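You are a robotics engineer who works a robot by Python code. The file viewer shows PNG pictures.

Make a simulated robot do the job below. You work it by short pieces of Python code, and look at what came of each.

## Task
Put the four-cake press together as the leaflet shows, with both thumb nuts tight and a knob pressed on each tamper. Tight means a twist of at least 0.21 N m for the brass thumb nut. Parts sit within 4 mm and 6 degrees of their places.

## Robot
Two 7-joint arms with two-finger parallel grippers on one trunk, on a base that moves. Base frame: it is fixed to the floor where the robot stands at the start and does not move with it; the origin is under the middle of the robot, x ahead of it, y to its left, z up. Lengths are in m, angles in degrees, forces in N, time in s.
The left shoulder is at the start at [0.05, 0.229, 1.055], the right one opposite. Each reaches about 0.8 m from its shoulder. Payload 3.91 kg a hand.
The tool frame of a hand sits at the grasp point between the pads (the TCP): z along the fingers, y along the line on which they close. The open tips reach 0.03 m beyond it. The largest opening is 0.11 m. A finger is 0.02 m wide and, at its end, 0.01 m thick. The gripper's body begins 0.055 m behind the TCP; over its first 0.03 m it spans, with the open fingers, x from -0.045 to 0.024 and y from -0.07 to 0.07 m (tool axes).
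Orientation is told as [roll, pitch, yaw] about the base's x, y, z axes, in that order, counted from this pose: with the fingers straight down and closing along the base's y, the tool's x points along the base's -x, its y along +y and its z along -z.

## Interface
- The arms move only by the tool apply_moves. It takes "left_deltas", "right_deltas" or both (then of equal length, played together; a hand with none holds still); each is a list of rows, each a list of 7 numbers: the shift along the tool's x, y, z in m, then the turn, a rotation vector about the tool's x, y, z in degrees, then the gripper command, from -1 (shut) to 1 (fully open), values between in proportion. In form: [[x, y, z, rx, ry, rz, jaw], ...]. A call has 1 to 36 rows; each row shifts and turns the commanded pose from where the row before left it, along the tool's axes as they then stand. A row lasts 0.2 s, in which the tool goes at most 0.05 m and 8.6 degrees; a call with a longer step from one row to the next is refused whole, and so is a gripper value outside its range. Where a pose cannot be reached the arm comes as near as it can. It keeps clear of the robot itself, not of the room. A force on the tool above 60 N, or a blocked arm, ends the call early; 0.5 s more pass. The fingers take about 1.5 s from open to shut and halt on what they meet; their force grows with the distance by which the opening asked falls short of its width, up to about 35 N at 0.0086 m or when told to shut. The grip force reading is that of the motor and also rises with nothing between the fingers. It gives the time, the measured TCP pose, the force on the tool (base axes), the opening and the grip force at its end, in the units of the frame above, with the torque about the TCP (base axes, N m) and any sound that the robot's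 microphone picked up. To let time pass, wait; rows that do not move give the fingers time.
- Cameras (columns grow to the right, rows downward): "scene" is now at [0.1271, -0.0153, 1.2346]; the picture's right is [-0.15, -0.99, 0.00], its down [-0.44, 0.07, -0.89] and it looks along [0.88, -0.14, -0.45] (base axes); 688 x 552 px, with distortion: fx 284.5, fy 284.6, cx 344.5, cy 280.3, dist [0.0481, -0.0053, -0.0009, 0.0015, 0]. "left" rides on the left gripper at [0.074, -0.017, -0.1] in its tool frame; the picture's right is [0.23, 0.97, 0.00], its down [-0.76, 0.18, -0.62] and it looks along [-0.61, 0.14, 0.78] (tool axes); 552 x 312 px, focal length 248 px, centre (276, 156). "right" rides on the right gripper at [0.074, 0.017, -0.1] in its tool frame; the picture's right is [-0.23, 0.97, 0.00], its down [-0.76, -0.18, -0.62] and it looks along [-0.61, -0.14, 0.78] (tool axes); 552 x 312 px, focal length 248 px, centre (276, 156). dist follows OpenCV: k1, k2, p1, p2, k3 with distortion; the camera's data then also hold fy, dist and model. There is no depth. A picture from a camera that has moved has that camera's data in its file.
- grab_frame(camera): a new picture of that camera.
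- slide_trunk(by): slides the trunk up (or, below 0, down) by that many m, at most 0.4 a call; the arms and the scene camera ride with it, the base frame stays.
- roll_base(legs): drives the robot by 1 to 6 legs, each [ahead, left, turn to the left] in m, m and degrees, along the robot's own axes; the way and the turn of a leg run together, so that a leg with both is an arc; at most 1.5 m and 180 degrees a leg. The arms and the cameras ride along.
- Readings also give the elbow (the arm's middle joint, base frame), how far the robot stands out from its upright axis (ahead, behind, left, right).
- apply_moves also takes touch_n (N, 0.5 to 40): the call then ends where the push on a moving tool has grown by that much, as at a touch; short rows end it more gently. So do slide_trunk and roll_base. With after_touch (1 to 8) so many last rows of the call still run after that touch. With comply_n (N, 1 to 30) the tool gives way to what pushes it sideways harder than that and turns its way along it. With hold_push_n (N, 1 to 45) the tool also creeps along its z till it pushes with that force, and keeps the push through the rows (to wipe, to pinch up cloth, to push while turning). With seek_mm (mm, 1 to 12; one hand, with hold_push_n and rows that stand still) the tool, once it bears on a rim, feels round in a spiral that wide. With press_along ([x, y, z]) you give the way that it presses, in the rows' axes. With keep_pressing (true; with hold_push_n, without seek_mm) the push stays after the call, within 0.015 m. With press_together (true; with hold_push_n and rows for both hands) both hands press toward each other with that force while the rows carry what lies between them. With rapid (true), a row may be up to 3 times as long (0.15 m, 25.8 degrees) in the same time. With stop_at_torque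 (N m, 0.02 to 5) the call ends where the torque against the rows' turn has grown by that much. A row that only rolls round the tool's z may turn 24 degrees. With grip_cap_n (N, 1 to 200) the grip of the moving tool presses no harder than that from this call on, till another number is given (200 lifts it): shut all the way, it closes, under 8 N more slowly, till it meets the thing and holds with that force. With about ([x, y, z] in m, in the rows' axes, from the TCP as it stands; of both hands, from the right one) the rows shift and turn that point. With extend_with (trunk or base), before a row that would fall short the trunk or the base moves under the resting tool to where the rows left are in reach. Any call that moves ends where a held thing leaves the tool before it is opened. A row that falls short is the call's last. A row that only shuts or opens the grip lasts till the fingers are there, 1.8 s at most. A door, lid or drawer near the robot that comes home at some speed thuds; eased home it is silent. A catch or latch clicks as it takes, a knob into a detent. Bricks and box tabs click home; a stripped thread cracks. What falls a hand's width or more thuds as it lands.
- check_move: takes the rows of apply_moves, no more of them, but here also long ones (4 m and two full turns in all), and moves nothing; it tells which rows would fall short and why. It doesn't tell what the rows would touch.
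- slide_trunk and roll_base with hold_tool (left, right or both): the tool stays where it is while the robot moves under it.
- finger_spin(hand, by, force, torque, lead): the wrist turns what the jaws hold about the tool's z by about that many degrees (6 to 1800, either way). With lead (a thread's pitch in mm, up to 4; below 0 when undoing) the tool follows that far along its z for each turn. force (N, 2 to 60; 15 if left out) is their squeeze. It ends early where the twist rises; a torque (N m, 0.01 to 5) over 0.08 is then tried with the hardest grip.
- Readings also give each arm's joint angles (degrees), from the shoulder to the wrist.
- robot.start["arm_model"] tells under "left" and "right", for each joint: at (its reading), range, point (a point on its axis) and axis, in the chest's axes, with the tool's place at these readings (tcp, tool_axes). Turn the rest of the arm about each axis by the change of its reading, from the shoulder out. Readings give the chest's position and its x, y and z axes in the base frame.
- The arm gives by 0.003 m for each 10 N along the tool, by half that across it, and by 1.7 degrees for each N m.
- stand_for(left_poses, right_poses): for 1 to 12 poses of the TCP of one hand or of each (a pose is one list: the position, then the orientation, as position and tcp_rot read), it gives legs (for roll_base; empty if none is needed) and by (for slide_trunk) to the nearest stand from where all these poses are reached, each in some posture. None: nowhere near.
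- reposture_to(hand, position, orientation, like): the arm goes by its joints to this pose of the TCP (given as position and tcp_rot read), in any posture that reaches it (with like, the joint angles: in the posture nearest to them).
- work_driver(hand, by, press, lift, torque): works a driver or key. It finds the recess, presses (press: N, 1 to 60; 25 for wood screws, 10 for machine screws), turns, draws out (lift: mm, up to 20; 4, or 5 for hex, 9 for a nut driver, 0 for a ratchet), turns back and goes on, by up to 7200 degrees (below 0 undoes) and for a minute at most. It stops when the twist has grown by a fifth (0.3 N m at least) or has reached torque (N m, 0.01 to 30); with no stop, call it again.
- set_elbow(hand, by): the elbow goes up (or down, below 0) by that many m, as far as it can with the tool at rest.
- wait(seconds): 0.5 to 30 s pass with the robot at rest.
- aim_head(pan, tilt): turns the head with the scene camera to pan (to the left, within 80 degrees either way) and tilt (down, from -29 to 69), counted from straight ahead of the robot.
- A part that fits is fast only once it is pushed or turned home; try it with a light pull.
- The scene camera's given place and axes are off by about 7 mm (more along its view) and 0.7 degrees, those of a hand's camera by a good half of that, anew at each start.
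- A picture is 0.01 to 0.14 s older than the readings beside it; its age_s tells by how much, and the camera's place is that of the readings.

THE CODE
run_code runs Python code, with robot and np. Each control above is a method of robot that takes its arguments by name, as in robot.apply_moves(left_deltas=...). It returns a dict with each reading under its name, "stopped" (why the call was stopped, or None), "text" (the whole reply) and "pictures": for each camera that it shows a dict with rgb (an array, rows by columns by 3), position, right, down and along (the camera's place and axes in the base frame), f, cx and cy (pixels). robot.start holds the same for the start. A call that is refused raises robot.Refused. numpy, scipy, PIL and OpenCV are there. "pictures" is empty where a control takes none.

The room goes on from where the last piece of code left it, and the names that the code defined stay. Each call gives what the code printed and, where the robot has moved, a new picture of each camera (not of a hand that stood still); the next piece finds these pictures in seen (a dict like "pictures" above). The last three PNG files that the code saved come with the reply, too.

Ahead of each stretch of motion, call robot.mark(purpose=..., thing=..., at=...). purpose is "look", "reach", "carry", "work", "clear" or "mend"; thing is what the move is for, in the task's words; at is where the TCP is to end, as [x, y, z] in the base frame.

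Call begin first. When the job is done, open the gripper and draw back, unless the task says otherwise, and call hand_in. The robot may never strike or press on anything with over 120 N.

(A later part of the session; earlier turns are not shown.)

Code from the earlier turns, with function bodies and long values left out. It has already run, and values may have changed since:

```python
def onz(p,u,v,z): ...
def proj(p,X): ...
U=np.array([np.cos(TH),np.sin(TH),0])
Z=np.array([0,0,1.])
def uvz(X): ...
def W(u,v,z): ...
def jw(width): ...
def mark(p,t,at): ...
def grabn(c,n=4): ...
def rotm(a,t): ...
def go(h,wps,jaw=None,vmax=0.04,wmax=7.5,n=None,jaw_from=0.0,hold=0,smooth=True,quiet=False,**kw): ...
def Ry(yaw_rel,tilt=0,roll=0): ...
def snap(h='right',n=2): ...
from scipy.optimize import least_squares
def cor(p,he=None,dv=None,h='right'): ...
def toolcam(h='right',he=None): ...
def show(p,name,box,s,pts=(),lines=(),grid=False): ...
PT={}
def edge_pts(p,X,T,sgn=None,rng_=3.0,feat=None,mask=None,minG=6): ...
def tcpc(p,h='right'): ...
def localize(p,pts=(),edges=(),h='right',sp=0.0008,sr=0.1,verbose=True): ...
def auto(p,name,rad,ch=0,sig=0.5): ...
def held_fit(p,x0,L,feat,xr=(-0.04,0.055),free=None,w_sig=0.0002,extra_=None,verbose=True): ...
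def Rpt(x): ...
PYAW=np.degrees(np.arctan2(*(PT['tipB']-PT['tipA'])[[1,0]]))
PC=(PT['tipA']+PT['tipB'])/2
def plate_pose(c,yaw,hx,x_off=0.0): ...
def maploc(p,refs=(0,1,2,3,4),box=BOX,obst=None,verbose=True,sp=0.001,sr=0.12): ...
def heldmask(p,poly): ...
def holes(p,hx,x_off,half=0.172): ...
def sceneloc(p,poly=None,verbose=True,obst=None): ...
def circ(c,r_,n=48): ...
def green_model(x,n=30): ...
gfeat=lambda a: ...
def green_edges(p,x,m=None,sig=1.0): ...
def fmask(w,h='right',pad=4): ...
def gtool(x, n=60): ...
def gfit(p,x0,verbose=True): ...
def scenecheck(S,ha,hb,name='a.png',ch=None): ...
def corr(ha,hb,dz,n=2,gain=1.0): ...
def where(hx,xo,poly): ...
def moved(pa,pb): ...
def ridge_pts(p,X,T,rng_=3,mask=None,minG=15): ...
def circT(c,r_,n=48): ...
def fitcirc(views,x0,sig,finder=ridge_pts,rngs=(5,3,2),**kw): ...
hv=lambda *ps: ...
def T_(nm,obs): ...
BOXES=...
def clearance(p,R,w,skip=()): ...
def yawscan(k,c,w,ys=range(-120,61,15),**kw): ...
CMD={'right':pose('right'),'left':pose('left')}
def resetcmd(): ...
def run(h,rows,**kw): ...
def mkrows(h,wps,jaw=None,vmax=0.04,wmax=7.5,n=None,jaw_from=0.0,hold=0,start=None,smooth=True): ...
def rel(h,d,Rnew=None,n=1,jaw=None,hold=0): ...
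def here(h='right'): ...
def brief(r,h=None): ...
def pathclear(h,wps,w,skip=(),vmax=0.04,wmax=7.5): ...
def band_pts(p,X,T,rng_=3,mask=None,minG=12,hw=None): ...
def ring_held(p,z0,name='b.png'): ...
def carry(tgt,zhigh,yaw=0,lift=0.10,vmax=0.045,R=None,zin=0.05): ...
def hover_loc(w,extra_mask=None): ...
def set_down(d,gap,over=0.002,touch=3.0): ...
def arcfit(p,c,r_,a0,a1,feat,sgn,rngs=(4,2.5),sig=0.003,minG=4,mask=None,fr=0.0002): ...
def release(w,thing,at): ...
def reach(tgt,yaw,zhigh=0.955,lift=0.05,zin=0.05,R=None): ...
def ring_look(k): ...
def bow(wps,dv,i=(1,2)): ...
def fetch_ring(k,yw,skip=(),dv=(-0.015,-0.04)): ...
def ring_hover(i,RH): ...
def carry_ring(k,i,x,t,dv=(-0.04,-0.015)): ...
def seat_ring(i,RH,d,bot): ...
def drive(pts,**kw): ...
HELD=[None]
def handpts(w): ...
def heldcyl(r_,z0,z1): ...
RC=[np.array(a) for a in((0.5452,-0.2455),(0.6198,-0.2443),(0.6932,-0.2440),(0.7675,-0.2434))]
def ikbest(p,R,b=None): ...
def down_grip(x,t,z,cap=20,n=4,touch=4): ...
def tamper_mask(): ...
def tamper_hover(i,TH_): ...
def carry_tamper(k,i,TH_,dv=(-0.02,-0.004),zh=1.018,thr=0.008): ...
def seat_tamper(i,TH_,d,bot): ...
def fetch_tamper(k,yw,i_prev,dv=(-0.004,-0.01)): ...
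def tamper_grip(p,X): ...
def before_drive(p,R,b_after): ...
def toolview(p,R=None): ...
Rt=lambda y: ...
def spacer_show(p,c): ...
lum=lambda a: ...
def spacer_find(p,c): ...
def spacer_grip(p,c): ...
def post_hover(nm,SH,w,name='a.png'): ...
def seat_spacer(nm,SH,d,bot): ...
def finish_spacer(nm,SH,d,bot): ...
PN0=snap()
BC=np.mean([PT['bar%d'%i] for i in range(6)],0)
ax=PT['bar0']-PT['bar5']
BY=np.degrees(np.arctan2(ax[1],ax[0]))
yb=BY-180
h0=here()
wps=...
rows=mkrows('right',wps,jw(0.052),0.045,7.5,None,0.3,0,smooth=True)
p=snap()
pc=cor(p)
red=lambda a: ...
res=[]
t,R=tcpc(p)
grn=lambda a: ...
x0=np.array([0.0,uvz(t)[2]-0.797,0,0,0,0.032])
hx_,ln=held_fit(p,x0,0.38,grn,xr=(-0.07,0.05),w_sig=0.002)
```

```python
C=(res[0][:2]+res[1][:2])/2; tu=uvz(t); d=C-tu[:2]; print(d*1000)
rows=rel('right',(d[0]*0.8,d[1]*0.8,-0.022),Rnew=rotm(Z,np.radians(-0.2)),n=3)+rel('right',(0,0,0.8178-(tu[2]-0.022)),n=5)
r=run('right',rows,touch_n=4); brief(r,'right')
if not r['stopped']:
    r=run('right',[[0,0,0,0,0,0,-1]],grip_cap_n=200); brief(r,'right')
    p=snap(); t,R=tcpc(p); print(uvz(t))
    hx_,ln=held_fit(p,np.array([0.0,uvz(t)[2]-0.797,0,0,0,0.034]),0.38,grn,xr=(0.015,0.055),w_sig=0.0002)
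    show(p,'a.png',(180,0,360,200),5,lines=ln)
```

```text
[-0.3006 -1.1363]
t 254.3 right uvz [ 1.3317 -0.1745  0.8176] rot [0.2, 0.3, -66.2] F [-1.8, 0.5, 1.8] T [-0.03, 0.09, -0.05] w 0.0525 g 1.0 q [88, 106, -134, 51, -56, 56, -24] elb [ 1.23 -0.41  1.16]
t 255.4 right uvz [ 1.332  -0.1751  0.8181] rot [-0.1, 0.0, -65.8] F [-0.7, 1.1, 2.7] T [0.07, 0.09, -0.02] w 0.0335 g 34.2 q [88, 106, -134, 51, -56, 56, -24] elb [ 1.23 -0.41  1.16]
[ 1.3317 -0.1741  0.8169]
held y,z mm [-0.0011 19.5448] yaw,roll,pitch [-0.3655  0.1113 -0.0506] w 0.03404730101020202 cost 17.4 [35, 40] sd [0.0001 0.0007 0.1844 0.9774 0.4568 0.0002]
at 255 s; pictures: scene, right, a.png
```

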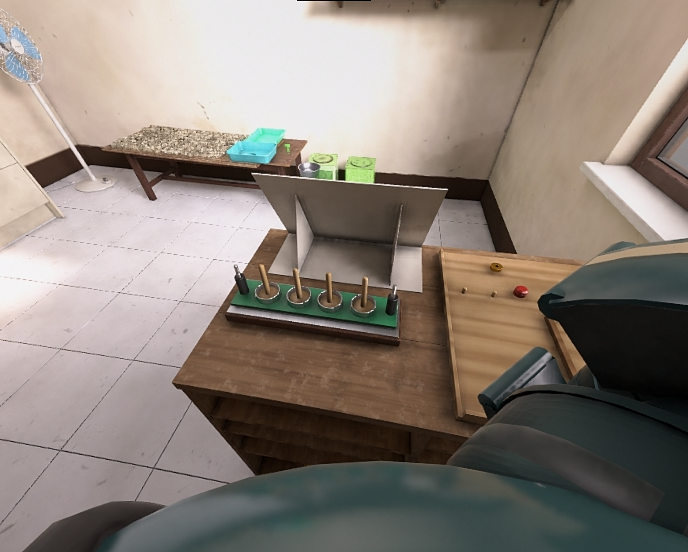

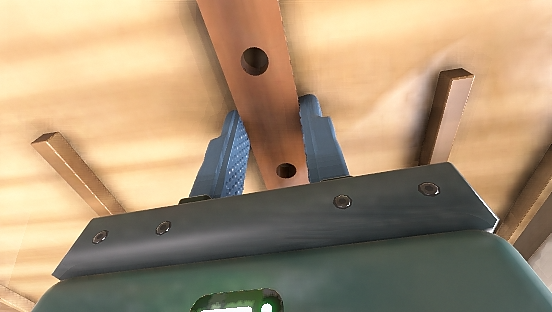

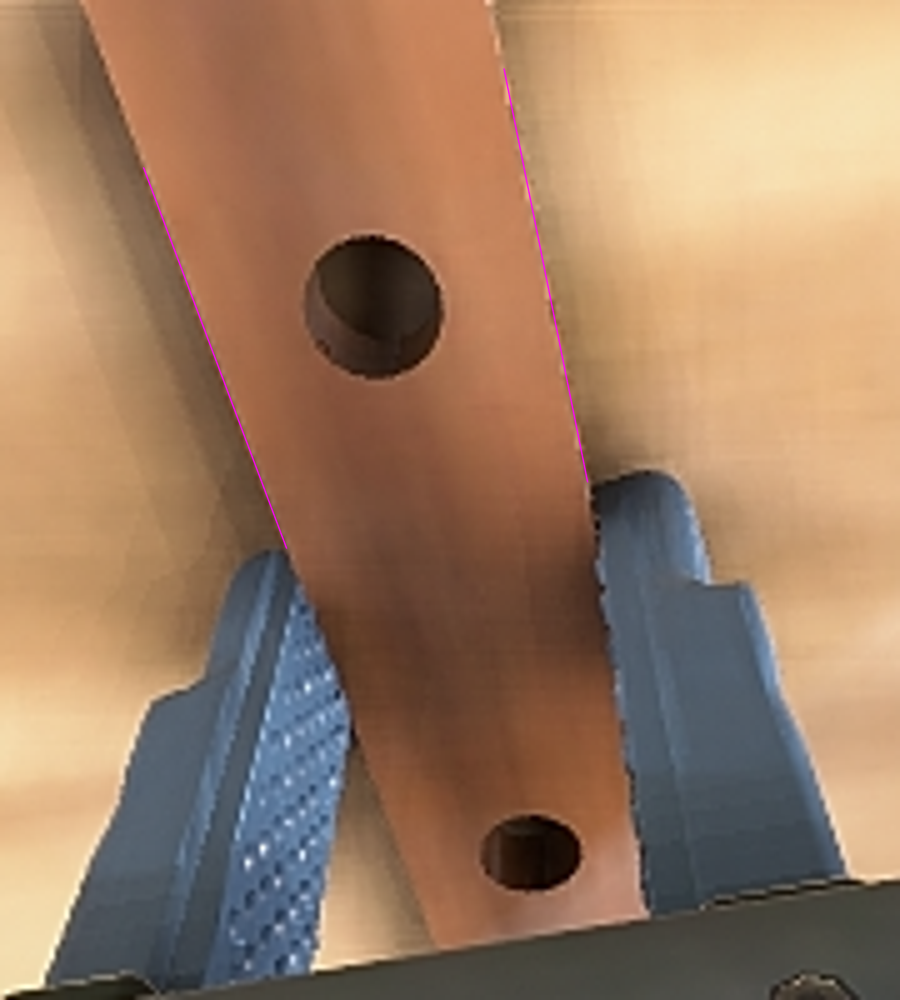

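```python
PB1=p
def bar_fit(p,x0,xo0,feat=red,efeat=grn,use_holes=(1,-1),xr=(0.016,0.055),sig=(0.001,0.0005,0.0007,1.0,1.0,1.0),name='a.png',esg=None,back=True):
    tc=dict(toolcam()); tc['rgb']=p['rgb']; a=np.linspace(0,2*np.pi,36,endpoint=False)[:,None]
    def model(y):
        Rb=Rpt(np.r_[0,0,y[3:6]]); c=y[:3]; out=[]
        for s in use_holes: out.append((c+s*0.037*Rb[:,0]+y[6]*(np.cos(a)*Rb[:,0]+np.sin(a)*Rb[:,1]),-np.sin(a)*Rb[:,0]+np.cos(a)*Rb[:,1],feat))
        ss=np.r_[np.linspace(*xr,30),np.linspace(-0.047,-0.03,8) if back else []][:,None]
        for s in(1,-1): 
            s_=ss if s<0 else ss[:30]
            out.append((c+s_*Rb[:,0]+s*y[7]/2*Rb[:,1],np.tile(Rb[:,0],(len(s_),1)),efeat))
        return out
    y0=np.r_[xo0,x0[:5],0.0068,0.034]; y=y0.copy(); sg=np.r_[sig,0.0002,0.0002]
    for it in range(3):
        M=model(y); ob=[edge_pts(tc,X,T,feat=f_,rng_=3.5 if it==0 else 2,minG=4) for X,T,f_ in M]
        def f(y):
            M=model(y); return np.r_[np.concatenate([((proj(tc,M[k][0][ob[k][0]])-ob[k][1])*ob[k][2]).sum(1)/0.4 for k in range(len(M)) if len(ob[k][0])]),(y-y0)/sg]
        s=least_squares(f,y,x_scale=sg,loss='cauchy'); y=s.x
    print('bar xyz mm',(y[:3]*1000).round(2),'yaw roll pitch',y[3:6].round(2),'r,w',(y[6:]*1000).round(2),'cost',round(s.cost,1),[len(o[0]) for o in ob],'sd',(np.sqrt(np.diag(np.linalg.inv(s.jac.T@s.jac)))*[1e3,1e3,1e3,1,1,1,1e3,1e3]).round(2))
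    if name: show(p,name,(180,0,360,200),5,lines=[proj(tc,m[0]) for m in model(y)])
    return np.r_[y[1:6],y[7]],y[0]
HB,XO=bar_fit(p,np.array([0,0.0197,-0.2,0,0]),0.0)
pp,Rp_=plate_pose((PC[0]-0.0002,PC[1],0.917+0.006+0.010),PYAW,np.r_[HB[:3],0,0,HB[5]],XO); print(uvz(pp))
h0=here(); R0=CMD['right'][1]
BOXES.pop('bar',None)
HELD[0]=np.array([(x,y,z) for x in np.linspace(-0.19,0.19,39) for y in(-0.017,0.017) for z in(0.02,0.03)])
wps=[(W(h0[0],h0[1],h0[2]+0.025),R0),(W(h0[0]-0.004,h0[1]-0.001,h0[2]+0.06),R0),(W(1.27,-0.20,0.945),Ry(-68)),(W(1.12,-0.245,0.975),Ry(-28)),(W(0.95,-0.25,0.98),Ry(-4)),(W(0.75,-0.246,0.98),Rp_),(pp+0.014*Z+0.01*U,Rp_),(pp,Rp_)]
pathclear('right',wps[:-1],0.034)
rows=mkrows('right',wps,None,0.035,6,None,0,0,smooth=True); print(len(rows)); print(robot.check_move(right_deltas=rows[:36])['text'])
```

```text
bar xyz mm [ 0.69 -0.21 19.91] yaw roll pitch [-0.25 -0.32  0.27] r,w [ 6.84 33.99] cost 18.4 [36, 36, 28, 36] sd [0.17 0.07 0.38 0.08 0.73 0.29 0.03 0.15]
[ 0.6574 -0.2444  0.9529]
path clearance 13 k1 at [ 1.332 -0.175  0.829]
26
every row is in reach
at 255 s; pictures: scene, a.png
```

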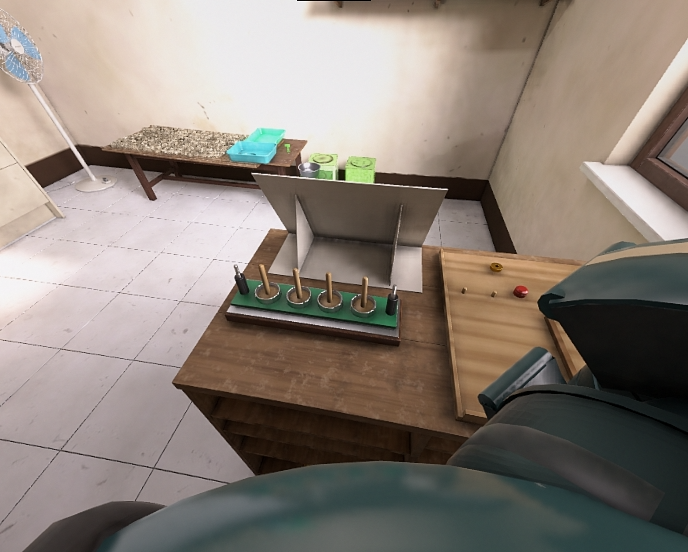

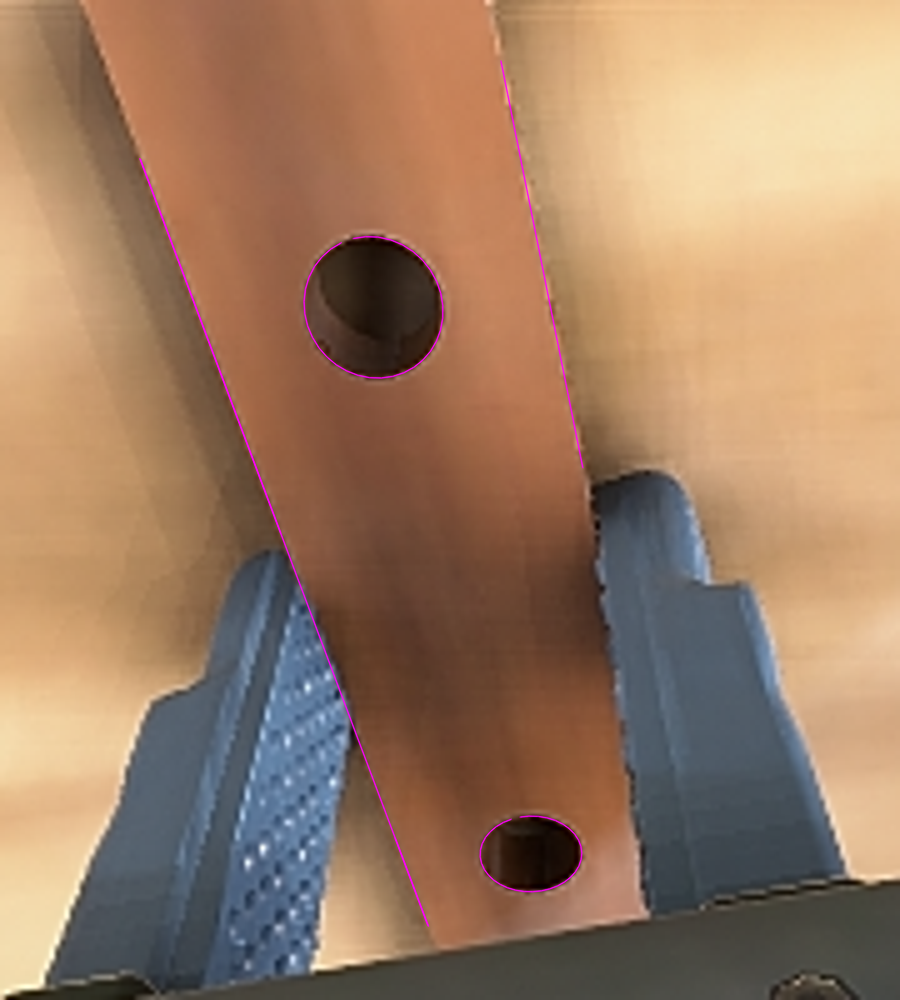

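```python
mark('carry','bar',W(PC[0],PC[1],0.904))
wps[-1]=(pp+0.003*Z,Rp_); wps[-2]=(pp+0.017*Z+0.008*U,Rp_)
r=go('right',wps,vmax=0.035,wmax=6)
p=snap(); HB2,XO2=bar_fit(p,HB,XO,efeat=lambda a:a[...,0]-a[...,1])
```

```text
t 261.0 right uvz [ 0.6578 -0.2438  0.955 ] rot [0.1, 0.0, 20.6] F [0.4, 0.2, -2.2] T [-0.04, -0.01, -0.03] w 0.0335 g 34.6 q [74, 46, -72, 93, -101, 96, -1] elb [ 0.96 -0.27  1.12]
bar xyz mm [ 0.77 -0.1  19.84] yaw roll pitch [-0.22 -0.92  0.51] r,w [ 6.84 33.78] cost 23.2 [36, 35, 27, 38] sd [0.21 0.09 0.49 0.1  1.04 0.37 0.04 0.24]
at 261 s; pictures: scene, right, a.png
```

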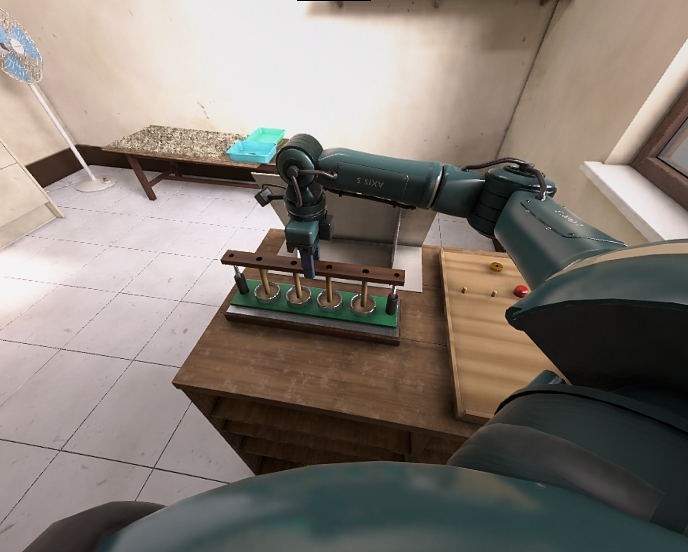

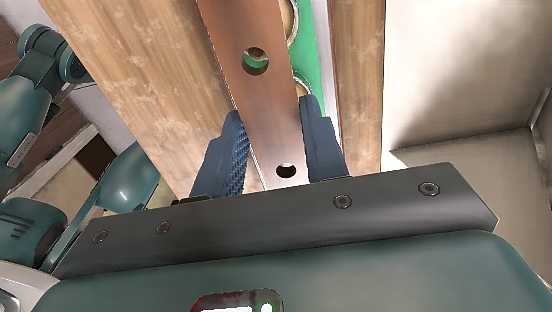

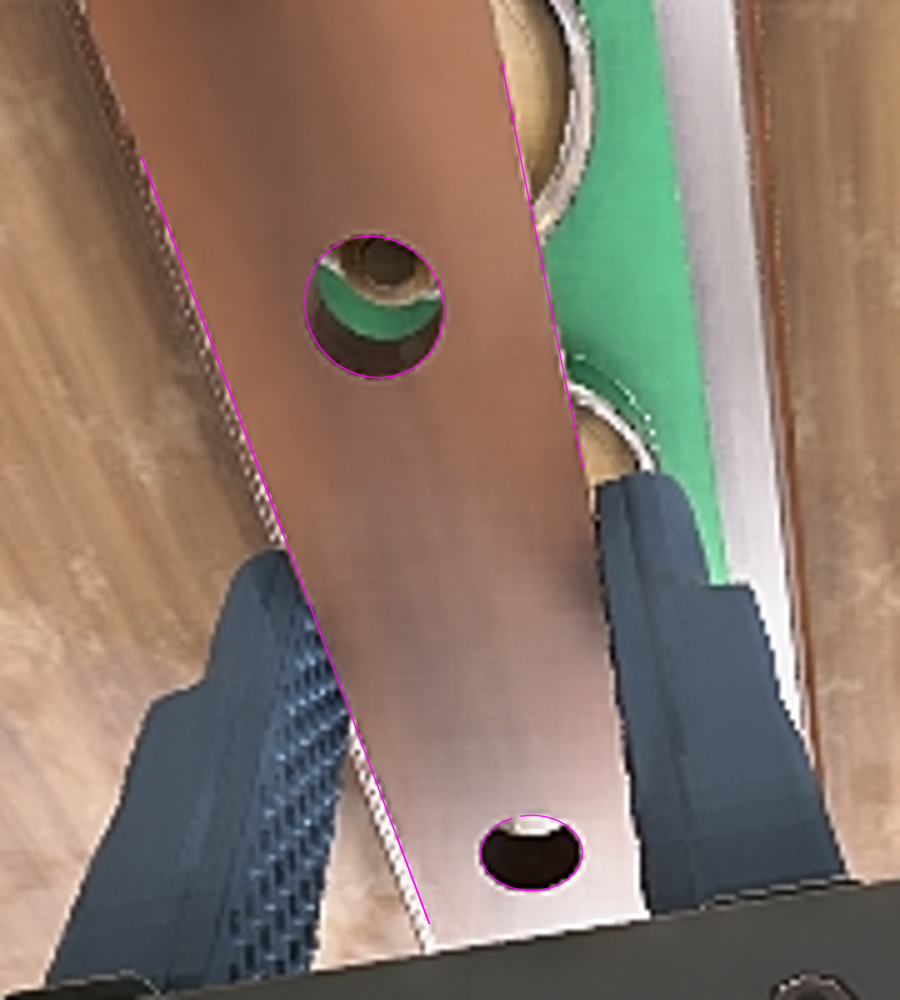

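```python
HBf=np.array([-0.00015,0.0198,-0.23,0.0,0.1,0.034]); XOf=0.0007
BP=[(188,0),(287,0),(303,90),(324,93),(352,180),(183,203),(203,138),(228,103)]
p,ha,hb=where(HBf,XOf,BP)
pc=cor(p); t,R=tcpc(p)
print('RC',RC)
show(p,'a.png',(225,30,305,110),10,lines=[proj(pc,circ((RC[1][0],RC[1][1],0.916),0.003)),proj(pc,circ((RC[1][0],RC[1][1],0.912),0.006))])
S=grabn('scene',3); show(S,'b.png',(205,230,420,330),6)
L=grabn('left',2); show(L,'c.png',(0,0,260,150),5)
```

```text
maploc n 118 rms mm 0.11 dv [0.55 0.24 0.99] [ 0.02 -0.07  0.  ] sd [0.36 0.36 0.51] tcp [ 0.6576 -0.2442  0.9548]
A [ 0.05  0.03 28.22] B [-0.06  0.69 27.06]
RC [array([ 0.5452, -0.2455]), array([ 0.6198, -0.2443]), array([ 0.6932, -0.244 ]), array([ 0.7675, -0.2434])]
at 261 s; pictures: a.png, b.png, c.png
```

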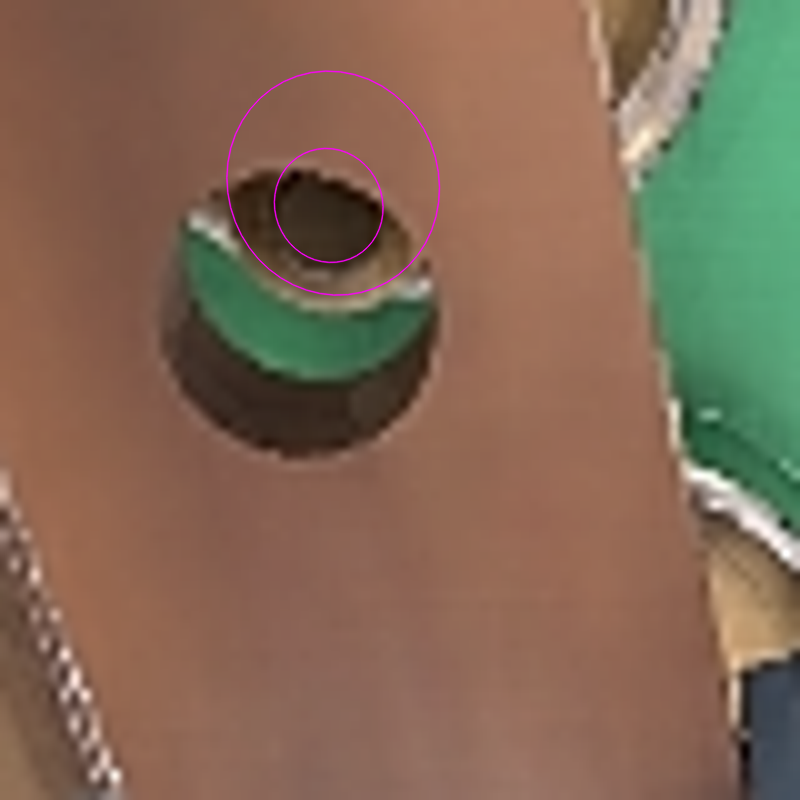

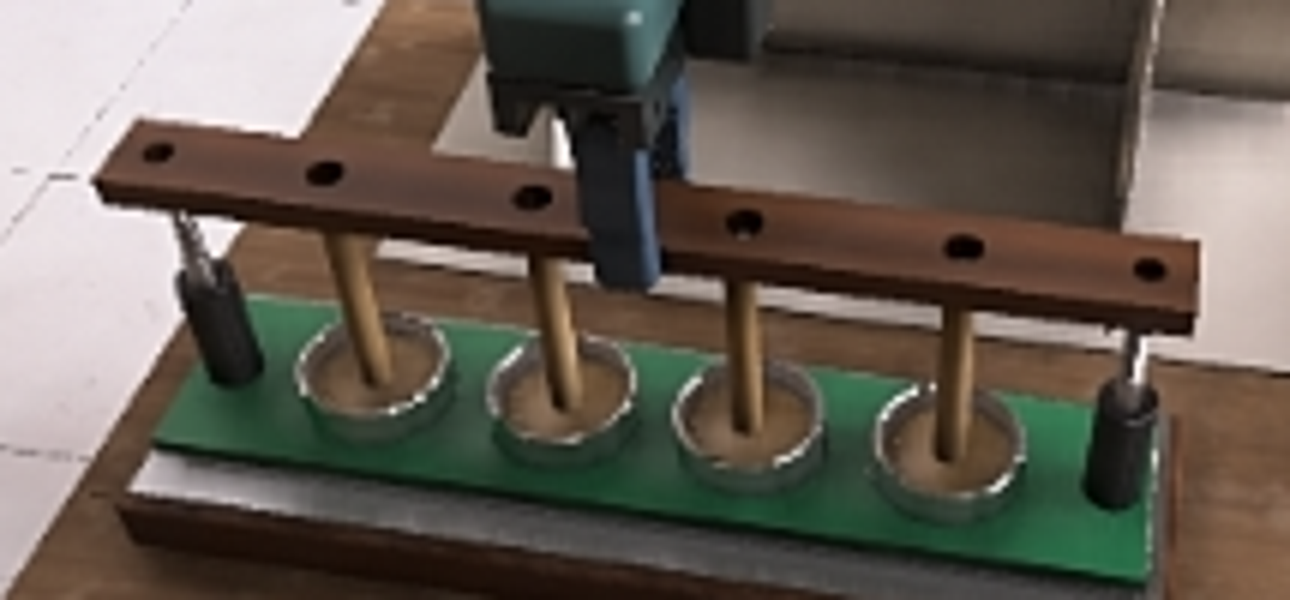

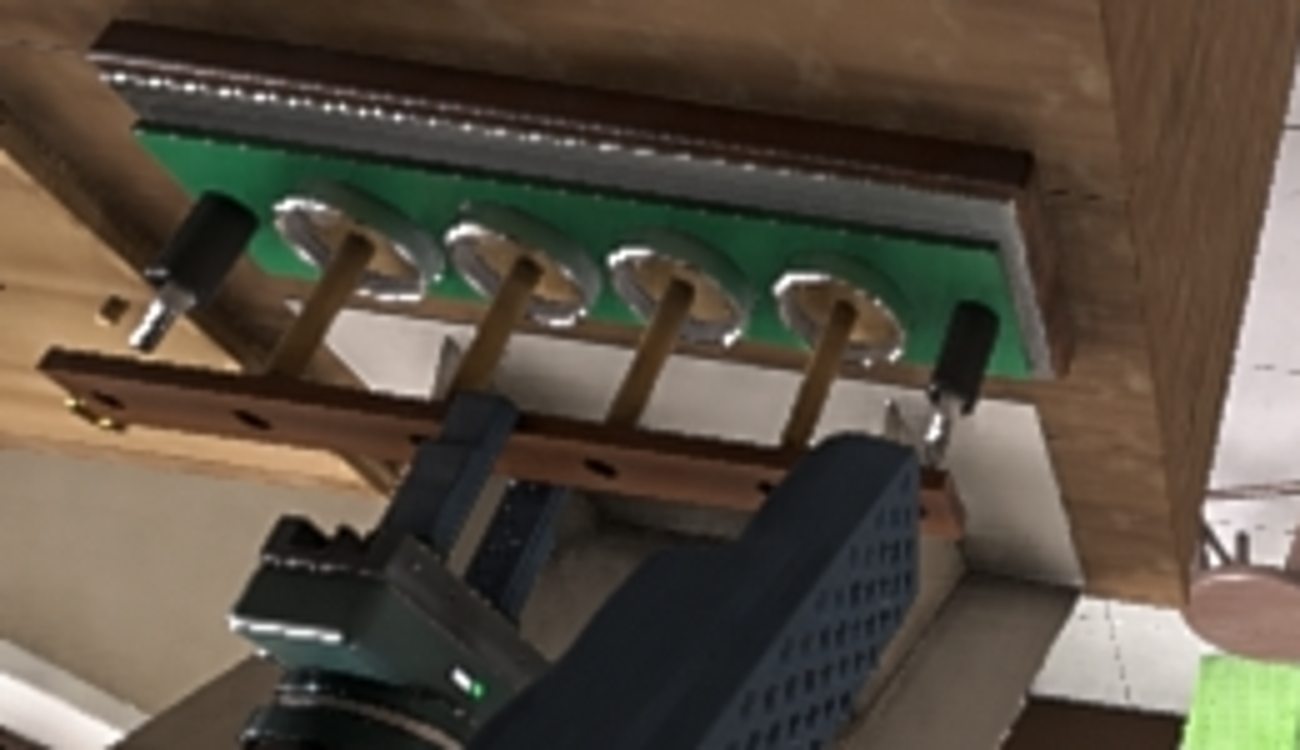

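```python
rows=corr(ha,hb,-0.005,n=1,gain=0.7)+rel('right',(0,0,-0.028),n=8)
r=run('right',rows,touch_n=2.5); brief(r,'right')
p,ha,hb=where(HBf,XOf,BP); HB2,XO2=bar_fit(p,HB,XO,efeat=lambda a:a[...,0]-a[...,1])
S=grabn('scene',3); show(S,'b.png',(205,230,420,330),6)
```

```text
t 263.2 right uvz [ 0.6575 -0.2447  0.9222] rot [0.0, 0.0, 20.6] F [0.2, 0.1, -1.4] T [0.0, -0.04, 0.01] w 0.0335 g 34.6 q [71, 46, -74, 92, -103, 92, -1] elb [ 0.96 -0.27  1.1 ]
maploc n 123 rms mm 0.12 dv [-0.11  0.56  0.44] [ 0.04  0.04 -0.01] sd [0.29 0.3  0.45] tcp [ 0.6575 -0.2447  0.9212]
A [-0.07 -0.55 -5.39] B [-0.17  0.09 -6.53]
bar xyz mm [-0.17 -0.26 20.82] yaw roll pitch [-0.35 -2.54  0.59] r,w [ 6.95 34.43] cost 43.3 [25, 29, 28, 38] sd [0.4  0.13 0.81 0.16 1.58 0.66 0.09 0.41]
at 263 s; pictures: scene, right, a.png, b.png
```

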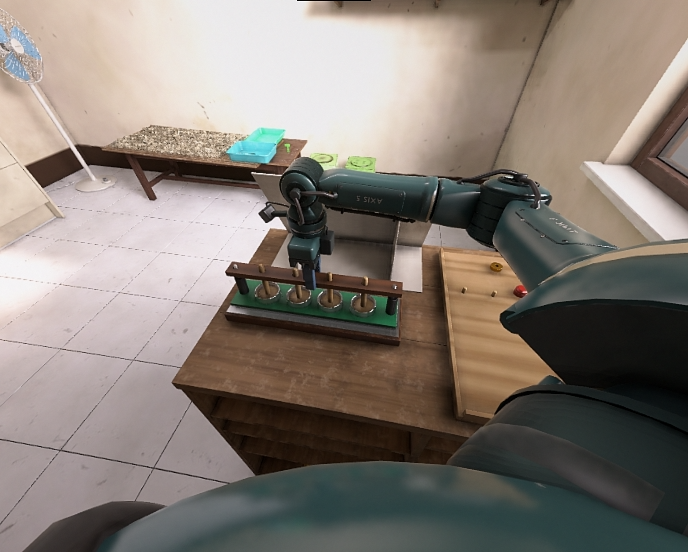

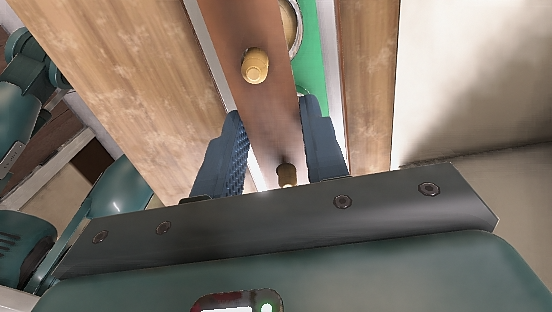

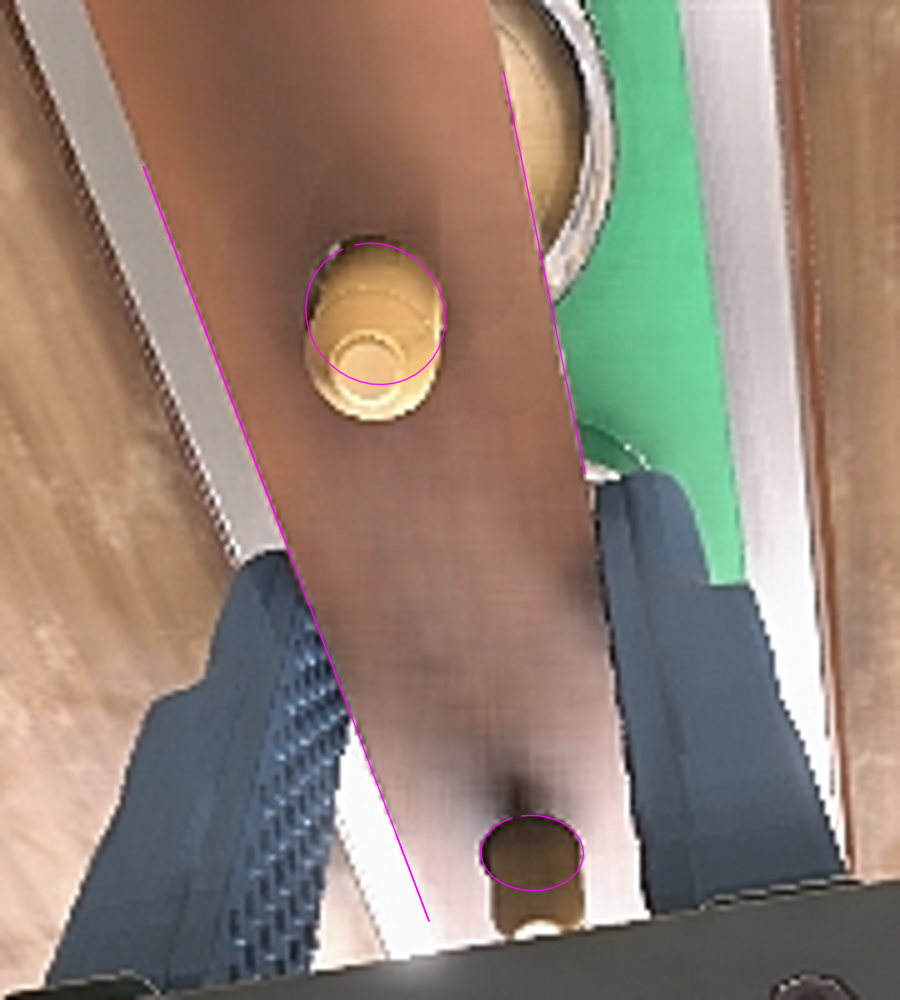

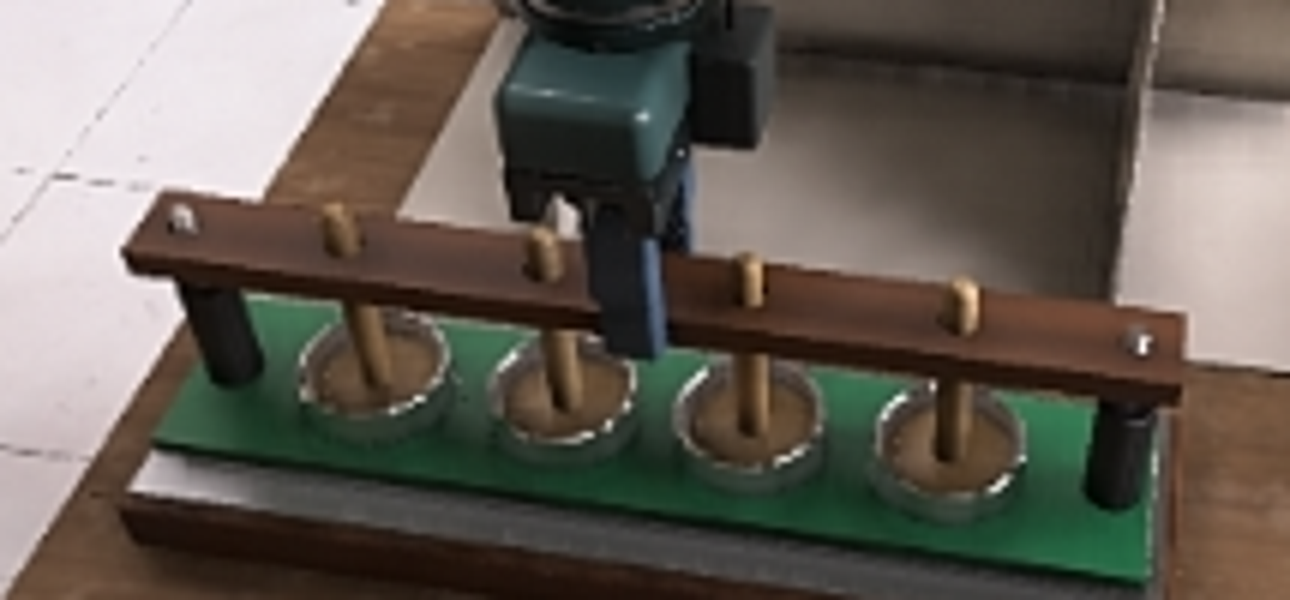

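```python
rows=rel('right',(0.0,0.0002,-0.003),n=1)+rel('right',(0,0,-0.0175),n=7)
r=run('right',rows,touch_n=3.5); brief(r,'right')
p,ha,hb=where(HBf,XOf,BP); print('bar top',ha[2],hb[2])
hx_,ln=held_fit(p,HBf,0.38,lambda a:a[...,0]-a[...,1],xr=(0.015,0.055))
S=grabn('scene',3); show(S,'b.png',(205,230,420,330),6)
L=grabn('left',2); show(L,'c.png',(0,0,260,150),5)
```

```text
t 265.5 right uvz [ 0.6569 -0.2435  0.906 ] rot [0.1, 0.1, 20.6] F [-0.4, 0.3, 0.3] T [-0.01, 0.04, -0.05] w 0.0335 g 34.5 q [69, 46, -74, 91, -104, 91, -2] elb [ 0.96 -0.27  1.09]
  > stopped in row 8 (right hand): the force on the tool changed by as much as was asked; the commanded pose now lies on the row's line, as far along as the tool got
maploc n 124 rms mm 0.13 dv [-0.28 -0.13  0.18] [ 0.08 -0.02 -0.01] sd [0.27 0.3  0.44] tcp [ 0.6571 -0.2444  0.9058]
A [ -0.44  -0.16 -20.27] B [ -0.55   0.45 -22.29]
bar top 0.8870103363385193 0.885090505152355
held y,z mm [ 0.0548 19.705 ] yaw,roll,pitch [-0.511   0.0475 -0.1699] w 0.03403259008063873 cost 7.1 [28, 40] sd [0.0001 0.0007 0.1941 0.9668 0.5298 0.0002]
at 265 s; pictures: scene, right, b.png, c.png
```

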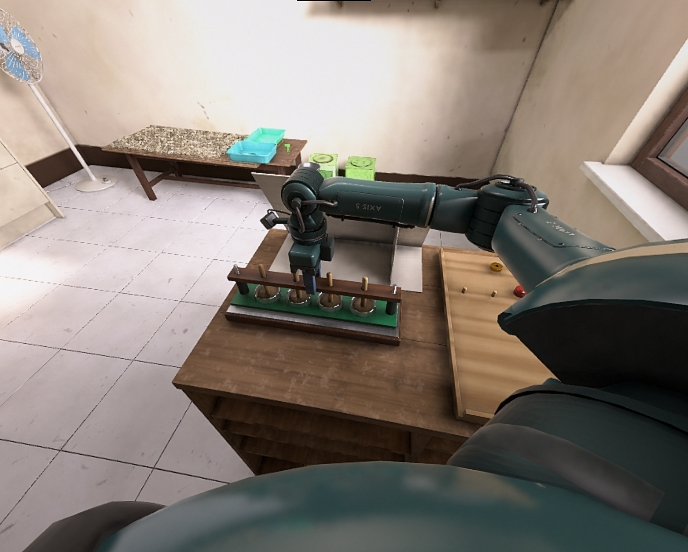

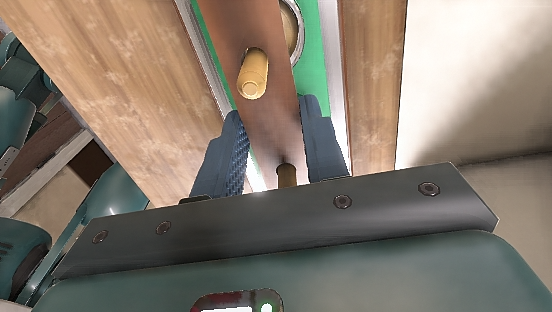

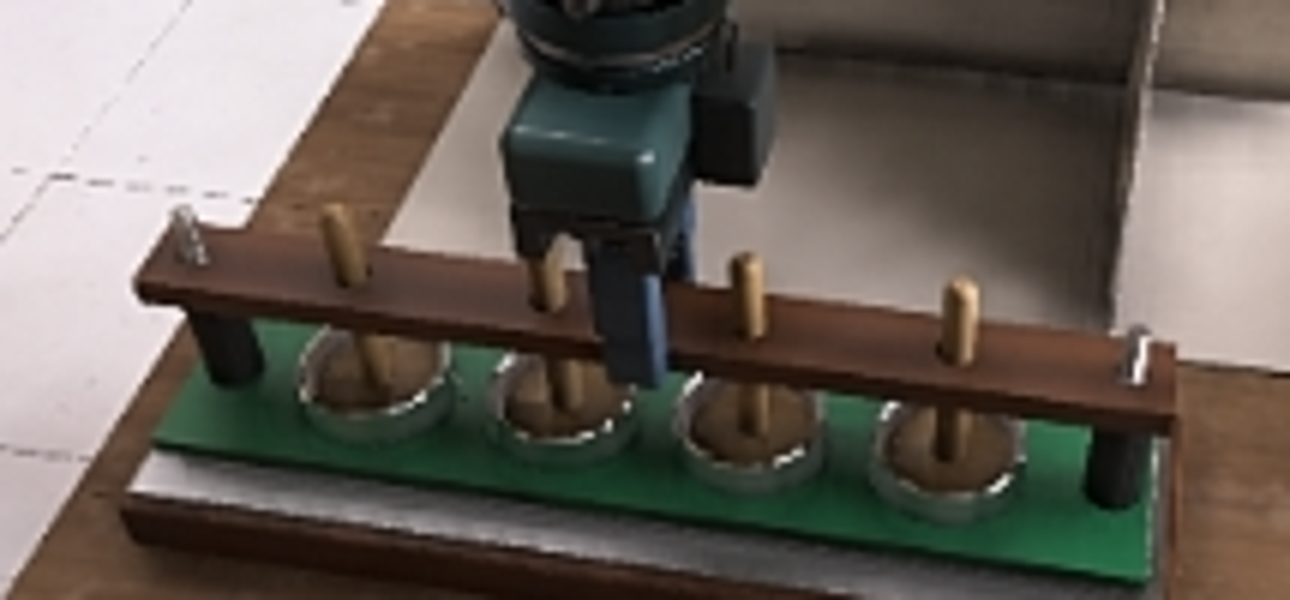

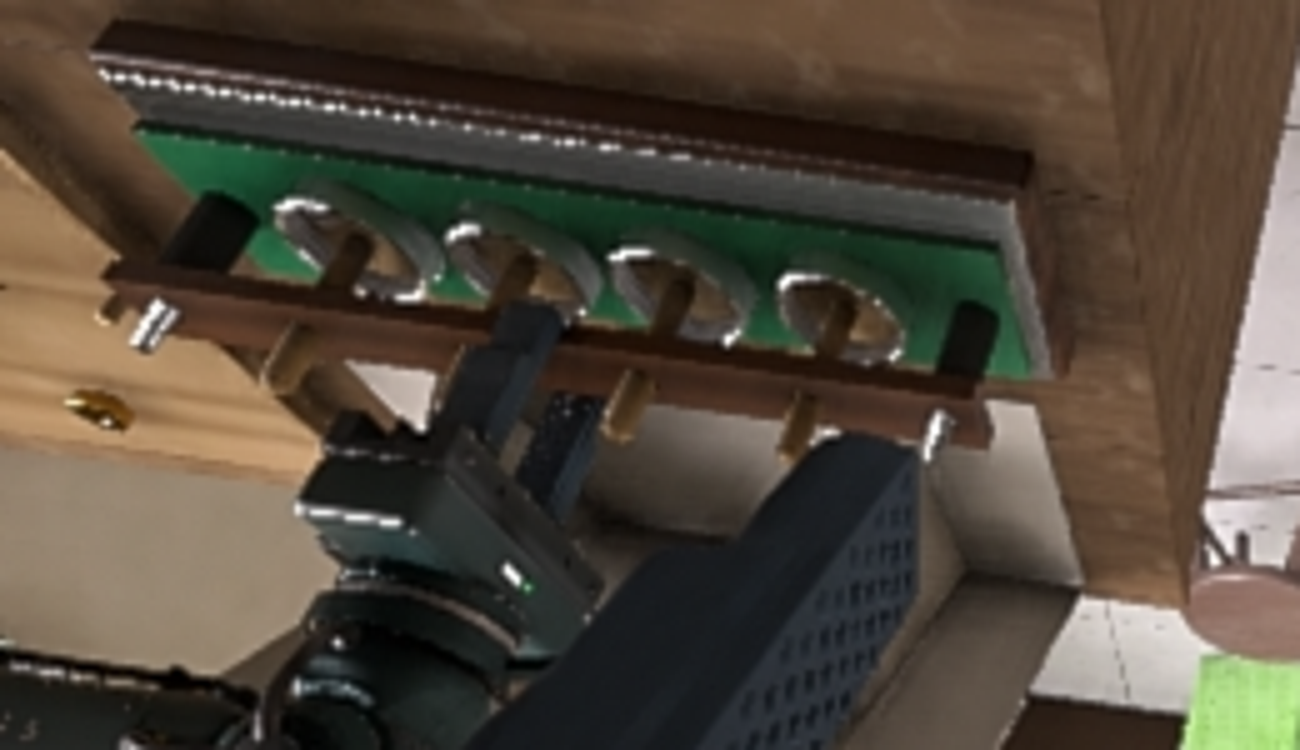

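```python
pcn=cor(PN0)
show(PN0,'a.png',(395,70,475,140),12,lines=[proj(pcn,circ((1.1007,-0.012,0.798),0.0145)),proj(pcn,circ((1.1007,-0.012,0.787),0.0145))])
show(PN0,'b.png',(395,70,475,140),12)
for k in ['n0']:
    yawscan(k,(1.1007,-0.012,0.818),0.046)
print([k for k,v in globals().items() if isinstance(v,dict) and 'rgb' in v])
```

```text
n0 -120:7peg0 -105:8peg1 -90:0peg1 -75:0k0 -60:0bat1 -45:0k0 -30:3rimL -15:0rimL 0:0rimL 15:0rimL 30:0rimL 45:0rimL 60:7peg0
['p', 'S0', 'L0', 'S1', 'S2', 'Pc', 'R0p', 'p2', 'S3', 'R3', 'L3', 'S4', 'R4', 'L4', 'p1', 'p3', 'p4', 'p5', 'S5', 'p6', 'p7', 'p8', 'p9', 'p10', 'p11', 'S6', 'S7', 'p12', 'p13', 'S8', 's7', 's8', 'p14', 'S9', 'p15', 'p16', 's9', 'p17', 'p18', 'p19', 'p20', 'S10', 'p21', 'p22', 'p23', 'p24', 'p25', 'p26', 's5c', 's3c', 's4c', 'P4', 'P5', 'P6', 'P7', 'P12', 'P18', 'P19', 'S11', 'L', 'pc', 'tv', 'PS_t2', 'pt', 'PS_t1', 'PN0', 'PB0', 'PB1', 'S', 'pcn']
at 265 s; pictures: a.png, b.png
```

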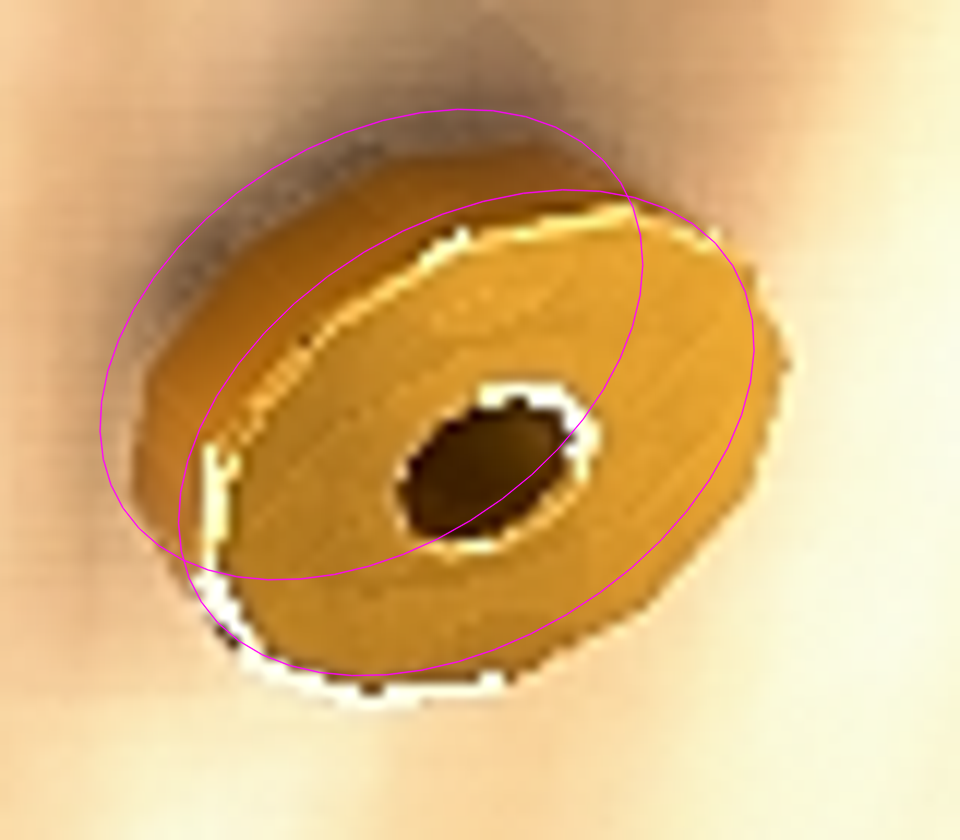

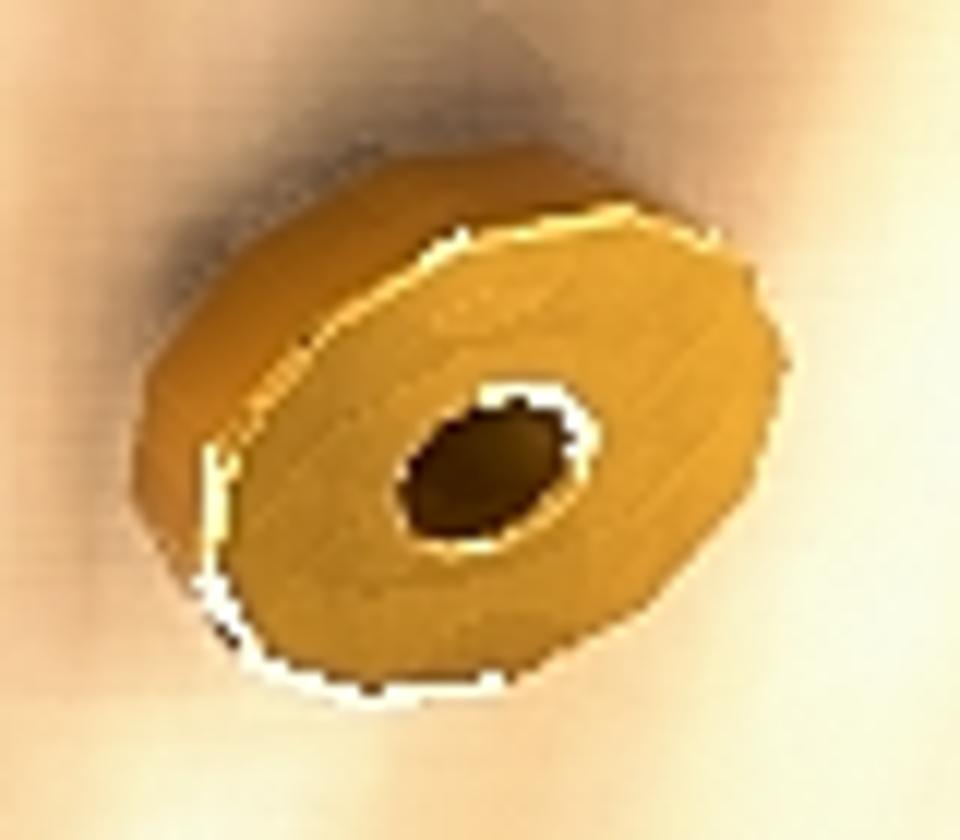

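```python
HELD[0]=None
BOXES['barP']=(0.468,0.846,-0.262,-0.227,0.886)
yawscan('n0',(1.1007,-0.012,0.818),0.046)
# 12-gon orientation from the earlier picture
def gon(c,z,r_,ph,n=12):
    a=np.radians(ph+np.arange(n+1)*360/n); return np.array([W(c[0]+r_*np.cos(t),c[1]+r_*np.sin(t),z) for t in a])
vs=[(210/12+395,450/12+70),(468/12+395,228/12+70),(630/12+395,205/12+70),(790/12+395,360/12+70),(752/12+395,488/12+70),(648/12+395,608/12+70),(505/12+395,685/12+70)]
for z in(0.797,0.799):
    X=np.array([uvz(onz(pcn,a-0.5,b-0.5,z)) for a,b in vs]); s=least_squares(lambda y:np.hypot(X[:,0]-y[0],X[:,1]-y[1])-y[2],[1.1,-0.012,0.015]); print(z,s.x,np.degrees(np.arctan2(X[:,1]-s.x[1],X[:,0]-s.x[0]))%30)
```

```text
n0 -120:42k0 -105:49k0 -90:59k0 -75:66k0 -60:68peg1 -45:62peg1 -30:53k0 -15:45k0 0:39k0 15:38k0 30:39k0 45:38k0 60:42k0
0.797 [ 1.1032 -0.0101  0.0153] [12.2872 10.8313 10.6816 12.31   13.0046 12.9139 13.0125]
0.799 [ 1.1019 -0.0112  0.0151] [12.2872 10.8313 10.6816 12.31   13.0046 12.9139 13.0125]
at 265 s; pictures: none, as the robot has not moved
```

```python
n0=np.array([1.1025,-0.0106]); yn=-3
r=release(0.048,'bar',W(PC[0],PC[1],0.965))
h0=here(); R0=CMD['right'][1]
wps=[(W(h0[0],h0[1],0.94),R0),(W(h0[0]+0.004,h0[1],0.962),R0),(W(0.73,-0.248,0.972),Ry(0)),(W(0.93,-0.25,0.968),Ry(0)),(W(1.06,-0.20,0.945),Ry(-1)),(W(1.10,-0.06,0.90),Ry(yn)),(W(n0[0],n0[1]-0.003,0.875),Ry(yn)),(W(n0[0],n0[1],0.856),Ry(yn))]
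pathclear('right',wps,0.048,skip=('barP',))
mark('reach','thumb nut',W(n0[0],n0[1],0.818))
r=go('right',wps,vmax=0.045)
p=snap(); pc=cor(p); print(uvz(tcpc(p)[0]))
show(p,'a.png',(225,40,325,140),9,lines=[proj(pc,gon(n0,0.798,0.0152,12))])
S=grabn('scene',3); show(S,'b.png',(205,230,420,330),6)
L=grabn('left',2); show(L,'c.png',(0,0,260,150),5)
```

```text
path clearance 27 n0 at [ 1.102 -0.011  0.856]
t 269.9 right uvz [ 1.1028 -0.012   0.8558] rot [-0.1, 0.2, 17.3] F [1.0, -0.2, 0.4] T [0.01, 0.01, 0.01] w 0.0482 g 0.1 q [58, 74, -75, 36, -81, 74, -83] elb [ 1.11 -0.3   1.13]
[ 1.1035 -0.0134  0.8551]
at 270 s; pictures: scene, right, a.png, b.png, c.png
```

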